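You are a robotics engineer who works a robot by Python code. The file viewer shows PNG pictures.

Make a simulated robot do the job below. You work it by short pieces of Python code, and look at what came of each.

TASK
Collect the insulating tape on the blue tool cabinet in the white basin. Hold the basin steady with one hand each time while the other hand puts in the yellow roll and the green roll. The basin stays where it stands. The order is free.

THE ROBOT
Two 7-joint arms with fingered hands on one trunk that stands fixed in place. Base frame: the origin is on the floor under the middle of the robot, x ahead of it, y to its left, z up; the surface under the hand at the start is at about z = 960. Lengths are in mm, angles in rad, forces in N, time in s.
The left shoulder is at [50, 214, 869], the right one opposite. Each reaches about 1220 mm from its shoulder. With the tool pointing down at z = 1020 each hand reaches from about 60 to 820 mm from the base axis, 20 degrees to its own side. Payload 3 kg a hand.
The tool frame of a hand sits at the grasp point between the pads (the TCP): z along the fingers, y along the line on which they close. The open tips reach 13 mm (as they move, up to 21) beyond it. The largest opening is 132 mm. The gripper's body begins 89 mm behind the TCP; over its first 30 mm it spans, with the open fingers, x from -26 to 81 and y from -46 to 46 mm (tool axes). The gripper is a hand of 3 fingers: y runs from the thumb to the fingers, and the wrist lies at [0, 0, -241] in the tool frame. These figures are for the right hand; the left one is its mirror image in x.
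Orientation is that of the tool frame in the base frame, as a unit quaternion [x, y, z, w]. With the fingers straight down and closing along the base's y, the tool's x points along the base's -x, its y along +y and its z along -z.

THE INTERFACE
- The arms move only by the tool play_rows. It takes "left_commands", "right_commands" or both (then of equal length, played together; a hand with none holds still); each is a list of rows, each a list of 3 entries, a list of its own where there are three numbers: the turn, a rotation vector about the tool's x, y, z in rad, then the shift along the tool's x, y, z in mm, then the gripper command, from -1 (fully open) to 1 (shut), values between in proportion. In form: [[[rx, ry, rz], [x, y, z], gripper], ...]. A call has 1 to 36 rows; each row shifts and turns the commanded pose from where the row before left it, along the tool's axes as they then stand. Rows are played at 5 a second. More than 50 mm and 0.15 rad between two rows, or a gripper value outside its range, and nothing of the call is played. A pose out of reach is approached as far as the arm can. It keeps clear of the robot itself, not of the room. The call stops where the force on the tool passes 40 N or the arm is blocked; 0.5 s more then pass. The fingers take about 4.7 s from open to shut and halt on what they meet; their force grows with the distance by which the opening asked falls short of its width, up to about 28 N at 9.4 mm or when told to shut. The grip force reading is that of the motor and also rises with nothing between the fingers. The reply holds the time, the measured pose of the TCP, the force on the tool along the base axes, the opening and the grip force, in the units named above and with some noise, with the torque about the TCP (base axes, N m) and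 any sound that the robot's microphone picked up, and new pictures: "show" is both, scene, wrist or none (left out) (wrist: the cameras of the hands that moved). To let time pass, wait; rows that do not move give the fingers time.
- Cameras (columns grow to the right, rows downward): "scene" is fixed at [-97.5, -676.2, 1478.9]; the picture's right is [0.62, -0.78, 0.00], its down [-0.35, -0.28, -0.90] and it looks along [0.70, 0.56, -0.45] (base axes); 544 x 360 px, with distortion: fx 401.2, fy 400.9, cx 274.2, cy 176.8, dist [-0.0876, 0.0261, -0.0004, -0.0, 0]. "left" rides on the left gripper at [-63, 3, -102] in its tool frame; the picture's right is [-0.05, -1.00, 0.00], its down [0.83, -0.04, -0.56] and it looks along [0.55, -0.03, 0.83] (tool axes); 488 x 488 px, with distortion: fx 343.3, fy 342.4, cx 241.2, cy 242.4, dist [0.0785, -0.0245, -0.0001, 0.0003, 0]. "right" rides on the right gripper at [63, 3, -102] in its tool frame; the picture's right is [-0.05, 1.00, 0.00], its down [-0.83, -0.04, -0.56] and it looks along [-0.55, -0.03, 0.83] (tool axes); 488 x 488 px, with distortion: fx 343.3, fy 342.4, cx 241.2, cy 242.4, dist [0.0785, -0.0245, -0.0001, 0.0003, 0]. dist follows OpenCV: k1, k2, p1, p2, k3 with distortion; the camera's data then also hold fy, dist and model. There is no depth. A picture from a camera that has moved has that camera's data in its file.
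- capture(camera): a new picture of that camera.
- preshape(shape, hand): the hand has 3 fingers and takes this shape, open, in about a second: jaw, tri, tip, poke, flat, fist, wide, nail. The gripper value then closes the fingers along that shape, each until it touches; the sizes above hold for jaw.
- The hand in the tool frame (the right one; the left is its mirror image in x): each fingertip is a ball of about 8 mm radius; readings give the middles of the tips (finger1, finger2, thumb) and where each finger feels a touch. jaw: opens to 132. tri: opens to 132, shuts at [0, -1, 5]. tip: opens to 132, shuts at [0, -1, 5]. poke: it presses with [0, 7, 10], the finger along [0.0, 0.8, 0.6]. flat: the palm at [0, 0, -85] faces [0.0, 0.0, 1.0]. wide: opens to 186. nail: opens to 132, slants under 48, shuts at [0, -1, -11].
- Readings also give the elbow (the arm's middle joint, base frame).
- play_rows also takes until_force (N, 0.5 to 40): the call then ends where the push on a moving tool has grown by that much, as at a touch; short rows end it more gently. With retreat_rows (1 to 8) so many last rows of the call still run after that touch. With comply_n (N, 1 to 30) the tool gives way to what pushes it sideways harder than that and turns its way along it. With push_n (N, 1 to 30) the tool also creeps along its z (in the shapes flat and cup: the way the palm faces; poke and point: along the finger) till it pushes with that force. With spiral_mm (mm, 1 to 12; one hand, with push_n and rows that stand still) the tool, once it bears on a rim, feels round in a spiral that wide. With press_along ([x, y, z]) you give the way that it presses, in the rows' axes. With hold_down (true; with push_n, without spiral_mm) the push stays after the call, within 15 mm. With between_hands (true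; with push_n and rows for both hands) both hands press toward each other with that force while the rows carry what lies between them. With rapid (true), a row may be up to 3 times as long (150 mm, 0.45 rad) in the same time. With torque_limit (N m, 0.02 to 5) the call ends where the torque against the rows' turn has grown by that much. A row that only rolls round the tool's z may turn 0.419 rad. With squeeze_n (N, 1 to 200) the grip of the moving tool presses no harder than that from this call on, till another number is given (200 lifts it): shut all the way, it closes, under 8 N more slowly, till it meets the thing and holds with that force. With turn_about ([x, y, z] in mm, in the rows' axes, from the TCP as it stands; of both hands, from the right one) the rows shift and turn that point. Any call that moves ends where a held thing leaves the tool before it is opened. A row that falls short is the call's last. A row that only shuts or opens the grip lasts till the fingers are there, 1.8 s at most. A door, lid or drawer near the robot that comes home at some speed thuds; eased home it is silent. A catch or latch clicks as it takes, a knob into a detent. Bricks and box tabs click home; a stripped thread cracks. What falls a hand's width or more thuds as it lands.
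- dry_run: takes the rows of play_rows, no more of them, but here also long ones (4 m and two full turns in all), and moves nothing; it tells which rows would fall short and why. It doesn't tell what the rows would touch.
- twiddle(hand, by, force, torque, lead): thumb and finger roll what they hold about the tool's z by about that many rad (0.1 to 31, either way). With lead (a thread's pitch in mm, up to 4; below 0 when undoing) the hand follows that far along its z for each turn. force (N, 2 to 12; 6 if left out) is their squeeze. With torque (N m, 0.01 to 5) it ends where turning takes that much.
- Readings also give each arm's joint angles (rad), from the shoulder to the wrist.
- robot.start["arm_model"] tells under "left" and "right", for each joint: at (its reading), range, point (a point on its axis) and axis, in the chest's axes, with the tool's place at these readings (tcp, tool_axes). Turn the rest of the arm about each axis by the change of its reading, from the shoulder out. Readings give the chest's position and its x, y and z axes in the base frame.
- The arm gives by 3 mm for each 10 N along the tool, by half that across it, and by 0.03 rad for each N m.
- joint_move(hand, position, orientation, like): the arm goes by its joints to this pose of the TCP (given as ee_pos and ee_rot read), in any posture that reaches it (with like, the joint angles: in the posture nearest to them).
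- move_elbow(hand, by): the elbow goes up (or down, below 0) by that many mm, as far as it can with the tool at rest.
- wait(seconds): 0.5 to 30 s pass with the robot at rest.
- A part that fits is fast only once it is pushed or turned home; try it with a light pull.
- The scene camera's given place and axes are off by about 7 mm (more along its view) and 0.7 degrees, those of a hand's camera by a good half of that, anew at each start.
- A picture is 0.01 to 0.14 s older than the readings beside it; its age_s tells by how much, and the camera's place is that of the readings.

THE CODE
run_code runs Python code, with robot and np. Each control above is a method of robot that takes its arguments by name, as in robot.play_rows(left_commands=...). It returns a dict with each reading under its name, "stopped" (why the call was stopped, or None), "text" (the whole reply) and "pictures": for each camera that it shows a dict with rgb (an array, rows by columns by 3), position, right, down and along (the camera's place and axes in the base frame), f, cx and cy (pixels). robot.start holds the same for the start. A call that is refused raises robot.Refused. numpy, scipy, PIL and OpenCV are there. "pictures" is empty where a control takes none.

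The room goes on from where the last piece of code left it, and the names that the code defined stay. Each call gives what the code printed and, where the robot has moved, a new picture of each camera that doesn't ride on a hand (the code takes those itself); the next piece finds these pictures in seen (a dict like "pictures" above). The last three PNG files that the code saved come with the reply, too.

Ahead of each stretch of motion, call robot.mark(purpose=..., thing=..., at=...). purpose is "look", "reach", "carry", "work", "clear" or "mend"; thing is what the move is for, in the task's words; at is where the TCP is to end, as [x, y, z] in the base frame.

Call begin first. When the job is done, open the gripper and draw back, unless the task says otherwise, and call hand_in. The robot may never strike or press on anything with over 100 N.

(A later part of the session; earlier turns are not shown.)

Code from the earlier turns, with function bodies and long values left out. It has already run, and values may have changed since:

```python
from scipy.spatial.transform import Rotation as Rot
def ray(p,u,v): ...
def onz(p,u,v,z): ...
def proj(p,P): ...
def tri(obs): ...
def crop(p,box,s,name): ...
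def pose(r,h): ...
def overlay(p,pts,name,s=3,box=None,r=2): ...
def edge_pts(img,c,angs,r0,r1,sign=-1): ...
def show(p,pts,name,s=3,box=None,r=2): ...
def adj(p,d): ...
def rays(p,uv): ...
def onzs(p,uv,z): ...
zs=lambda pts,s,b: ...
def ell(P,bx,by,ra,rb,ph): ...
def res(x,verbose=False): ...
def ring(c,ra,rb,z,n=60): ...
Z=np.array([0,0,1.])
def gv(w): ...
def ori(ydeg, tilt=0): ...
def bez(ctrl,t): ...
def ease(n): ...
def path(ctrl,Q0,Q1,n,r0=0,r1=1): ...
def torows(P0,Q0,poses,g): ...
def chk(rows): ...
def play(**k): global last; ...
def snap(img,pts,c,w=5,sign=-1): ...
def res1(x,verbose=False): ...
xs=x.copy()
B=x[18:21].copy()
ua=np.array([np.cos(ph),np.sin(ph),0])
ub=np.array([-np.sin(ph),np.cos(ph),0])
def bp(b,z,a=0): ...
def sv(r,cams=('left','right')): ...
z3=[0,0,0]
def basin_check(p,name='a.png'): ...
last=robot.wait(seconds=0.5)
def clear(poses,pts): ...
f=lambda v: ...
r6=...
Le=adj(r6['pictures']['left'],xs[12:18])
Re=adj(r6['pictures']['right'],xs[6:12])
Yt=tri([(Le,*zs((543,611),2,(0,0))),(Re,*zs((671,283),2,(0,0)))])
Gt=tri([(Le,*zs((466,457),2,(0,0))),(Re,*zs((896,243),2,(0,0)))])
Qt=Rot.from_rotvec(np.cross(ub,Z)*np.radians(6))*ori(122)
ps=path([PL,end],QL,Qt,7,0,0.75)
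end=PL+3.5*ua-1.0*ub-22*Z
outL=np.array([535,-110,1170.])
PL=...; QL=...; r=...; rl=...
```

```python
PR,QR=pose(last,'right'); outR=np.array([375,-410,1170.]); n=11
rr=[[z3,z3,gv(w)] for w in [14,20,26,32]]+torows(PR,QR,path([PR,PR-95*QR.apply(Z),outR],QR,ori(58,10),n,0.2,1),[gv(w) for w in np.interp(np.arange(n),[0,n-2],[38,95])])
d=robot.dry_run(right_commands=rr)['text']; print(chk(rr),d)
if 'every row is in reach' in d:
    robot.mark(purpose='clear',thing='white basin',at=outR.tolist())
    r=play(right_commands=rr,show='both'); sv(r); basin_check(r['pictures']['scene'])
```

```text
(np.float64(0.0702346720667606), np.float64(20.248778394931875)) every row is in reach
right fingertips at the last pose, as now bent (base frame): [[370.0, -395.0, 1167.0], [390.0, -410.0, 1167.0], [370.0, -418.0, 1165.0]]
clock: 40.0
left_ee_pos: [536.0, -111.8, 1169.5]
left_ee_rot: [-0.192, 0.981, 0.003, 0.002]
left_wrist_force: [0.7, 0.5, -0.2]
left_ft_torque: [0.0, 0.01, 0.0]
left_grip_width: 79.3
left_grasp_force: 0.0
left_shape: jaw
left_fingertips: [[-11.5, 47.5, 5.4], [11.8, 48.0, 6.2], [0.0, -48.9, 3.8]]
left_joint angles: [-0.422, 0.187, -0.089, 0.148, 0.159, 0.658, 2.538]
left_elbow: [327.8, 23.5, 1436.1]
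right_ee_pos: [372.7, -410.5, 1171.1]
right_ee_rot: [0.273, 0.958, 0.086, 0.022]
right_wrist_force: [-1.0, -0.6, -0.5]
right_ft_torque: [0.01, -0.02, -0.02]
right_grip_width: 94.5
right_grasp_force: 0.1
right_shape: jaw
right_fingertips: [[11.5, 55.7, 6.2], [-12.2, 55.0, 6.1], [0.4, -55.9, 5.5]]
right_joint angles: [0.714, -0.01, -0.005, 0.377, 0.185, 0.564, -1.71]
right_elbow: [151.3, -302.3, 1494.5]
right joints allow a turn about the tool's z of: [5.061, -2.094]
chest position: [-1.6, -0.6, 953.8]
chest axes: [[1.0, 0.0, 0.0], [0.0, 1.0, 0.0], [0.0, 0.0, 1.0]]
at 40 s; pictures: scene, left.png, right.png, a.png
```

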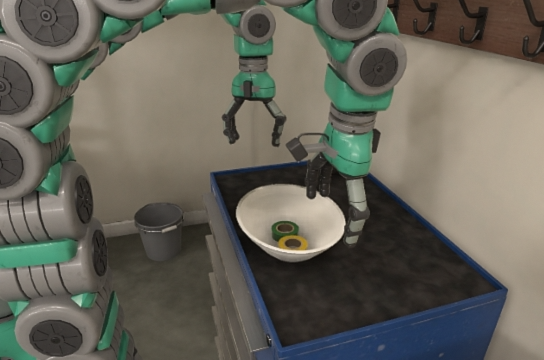

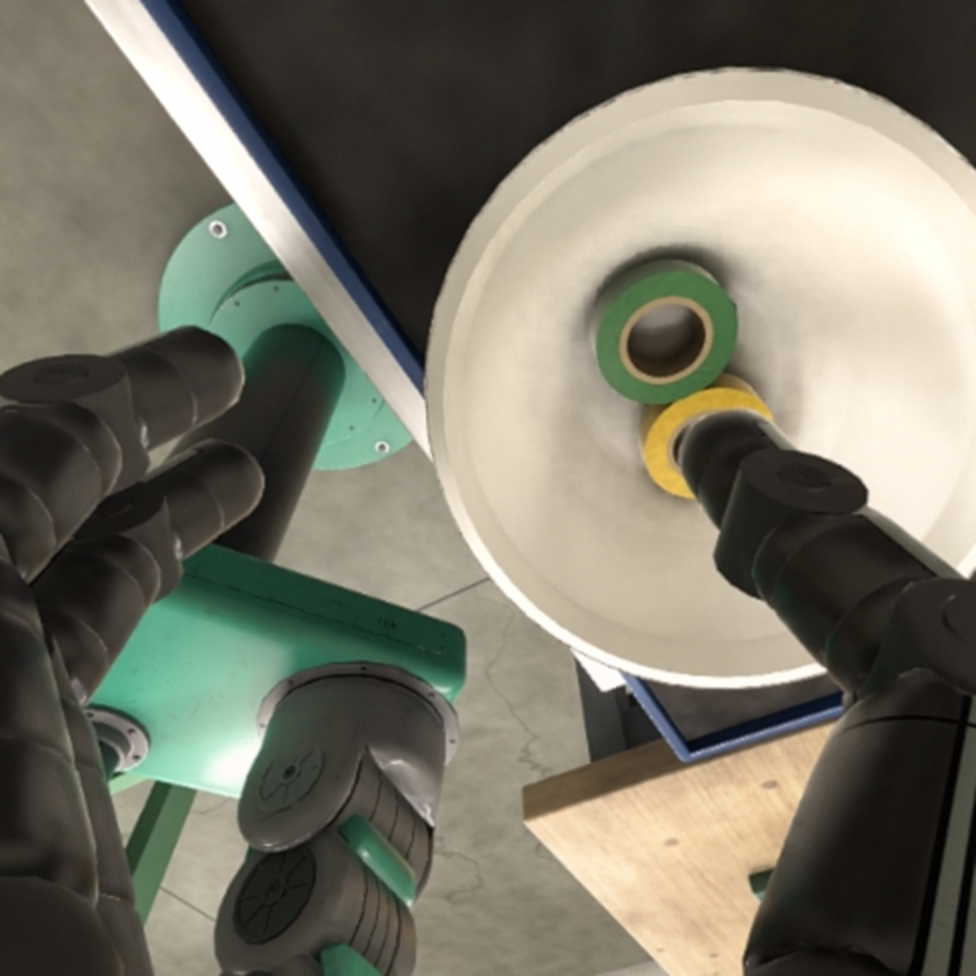

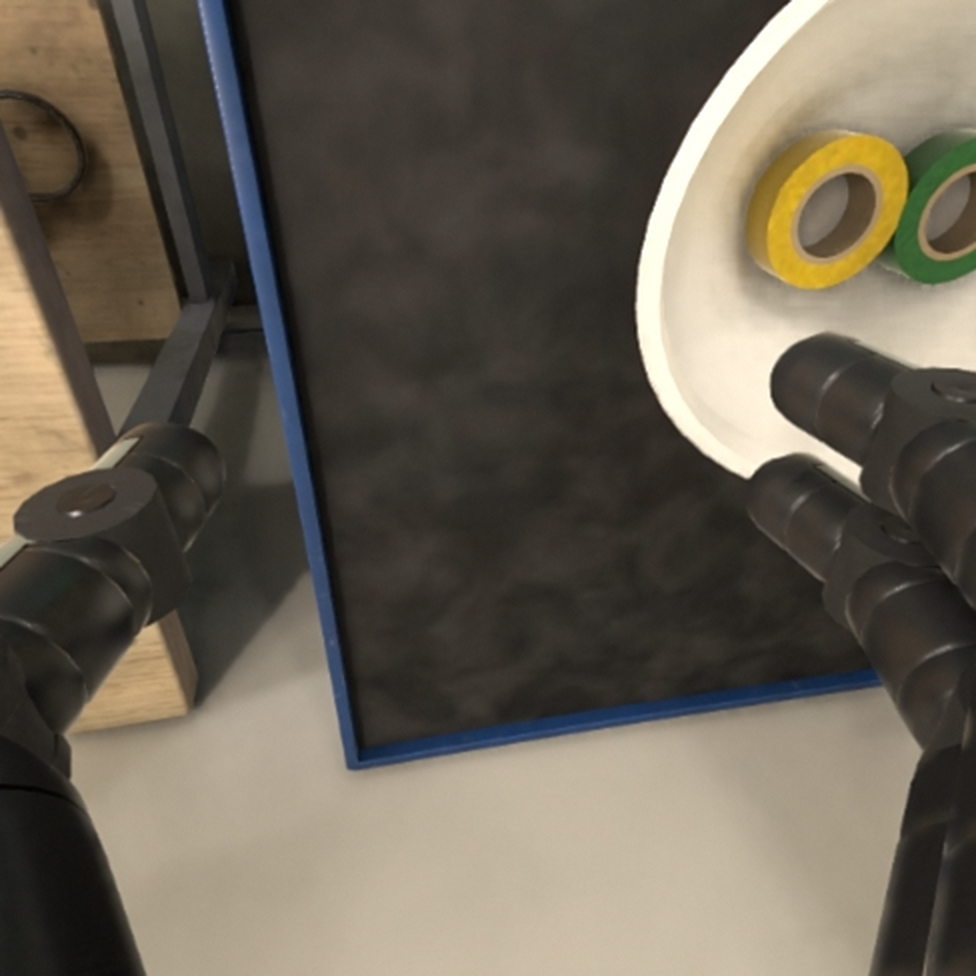

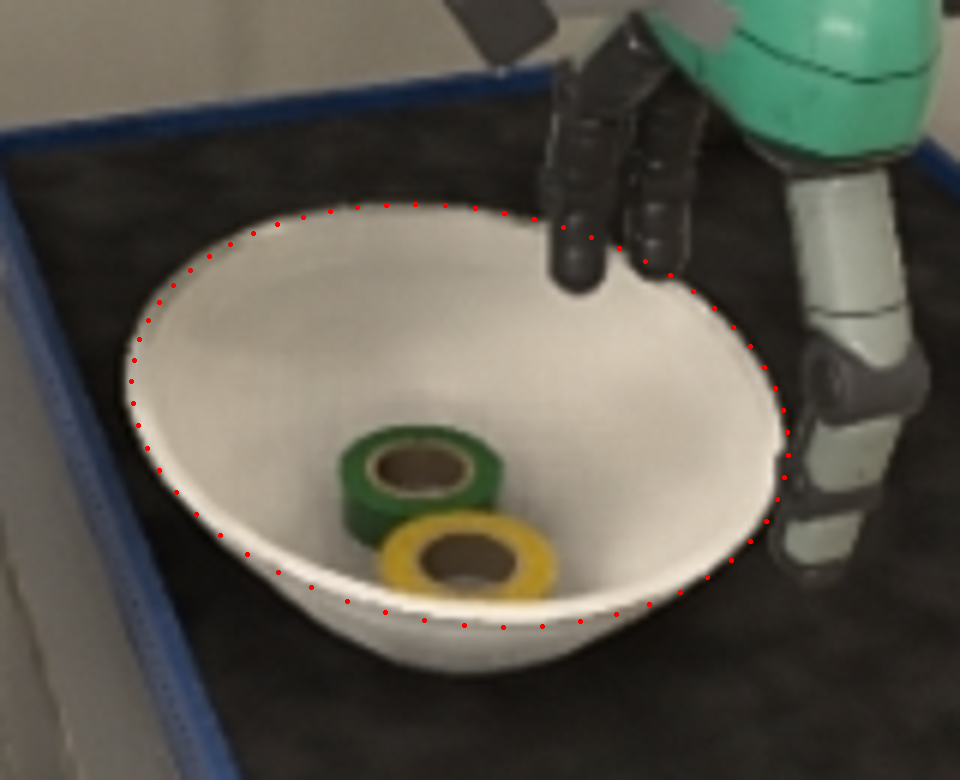

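Request:
hand_in()

```text
Handed in.
```

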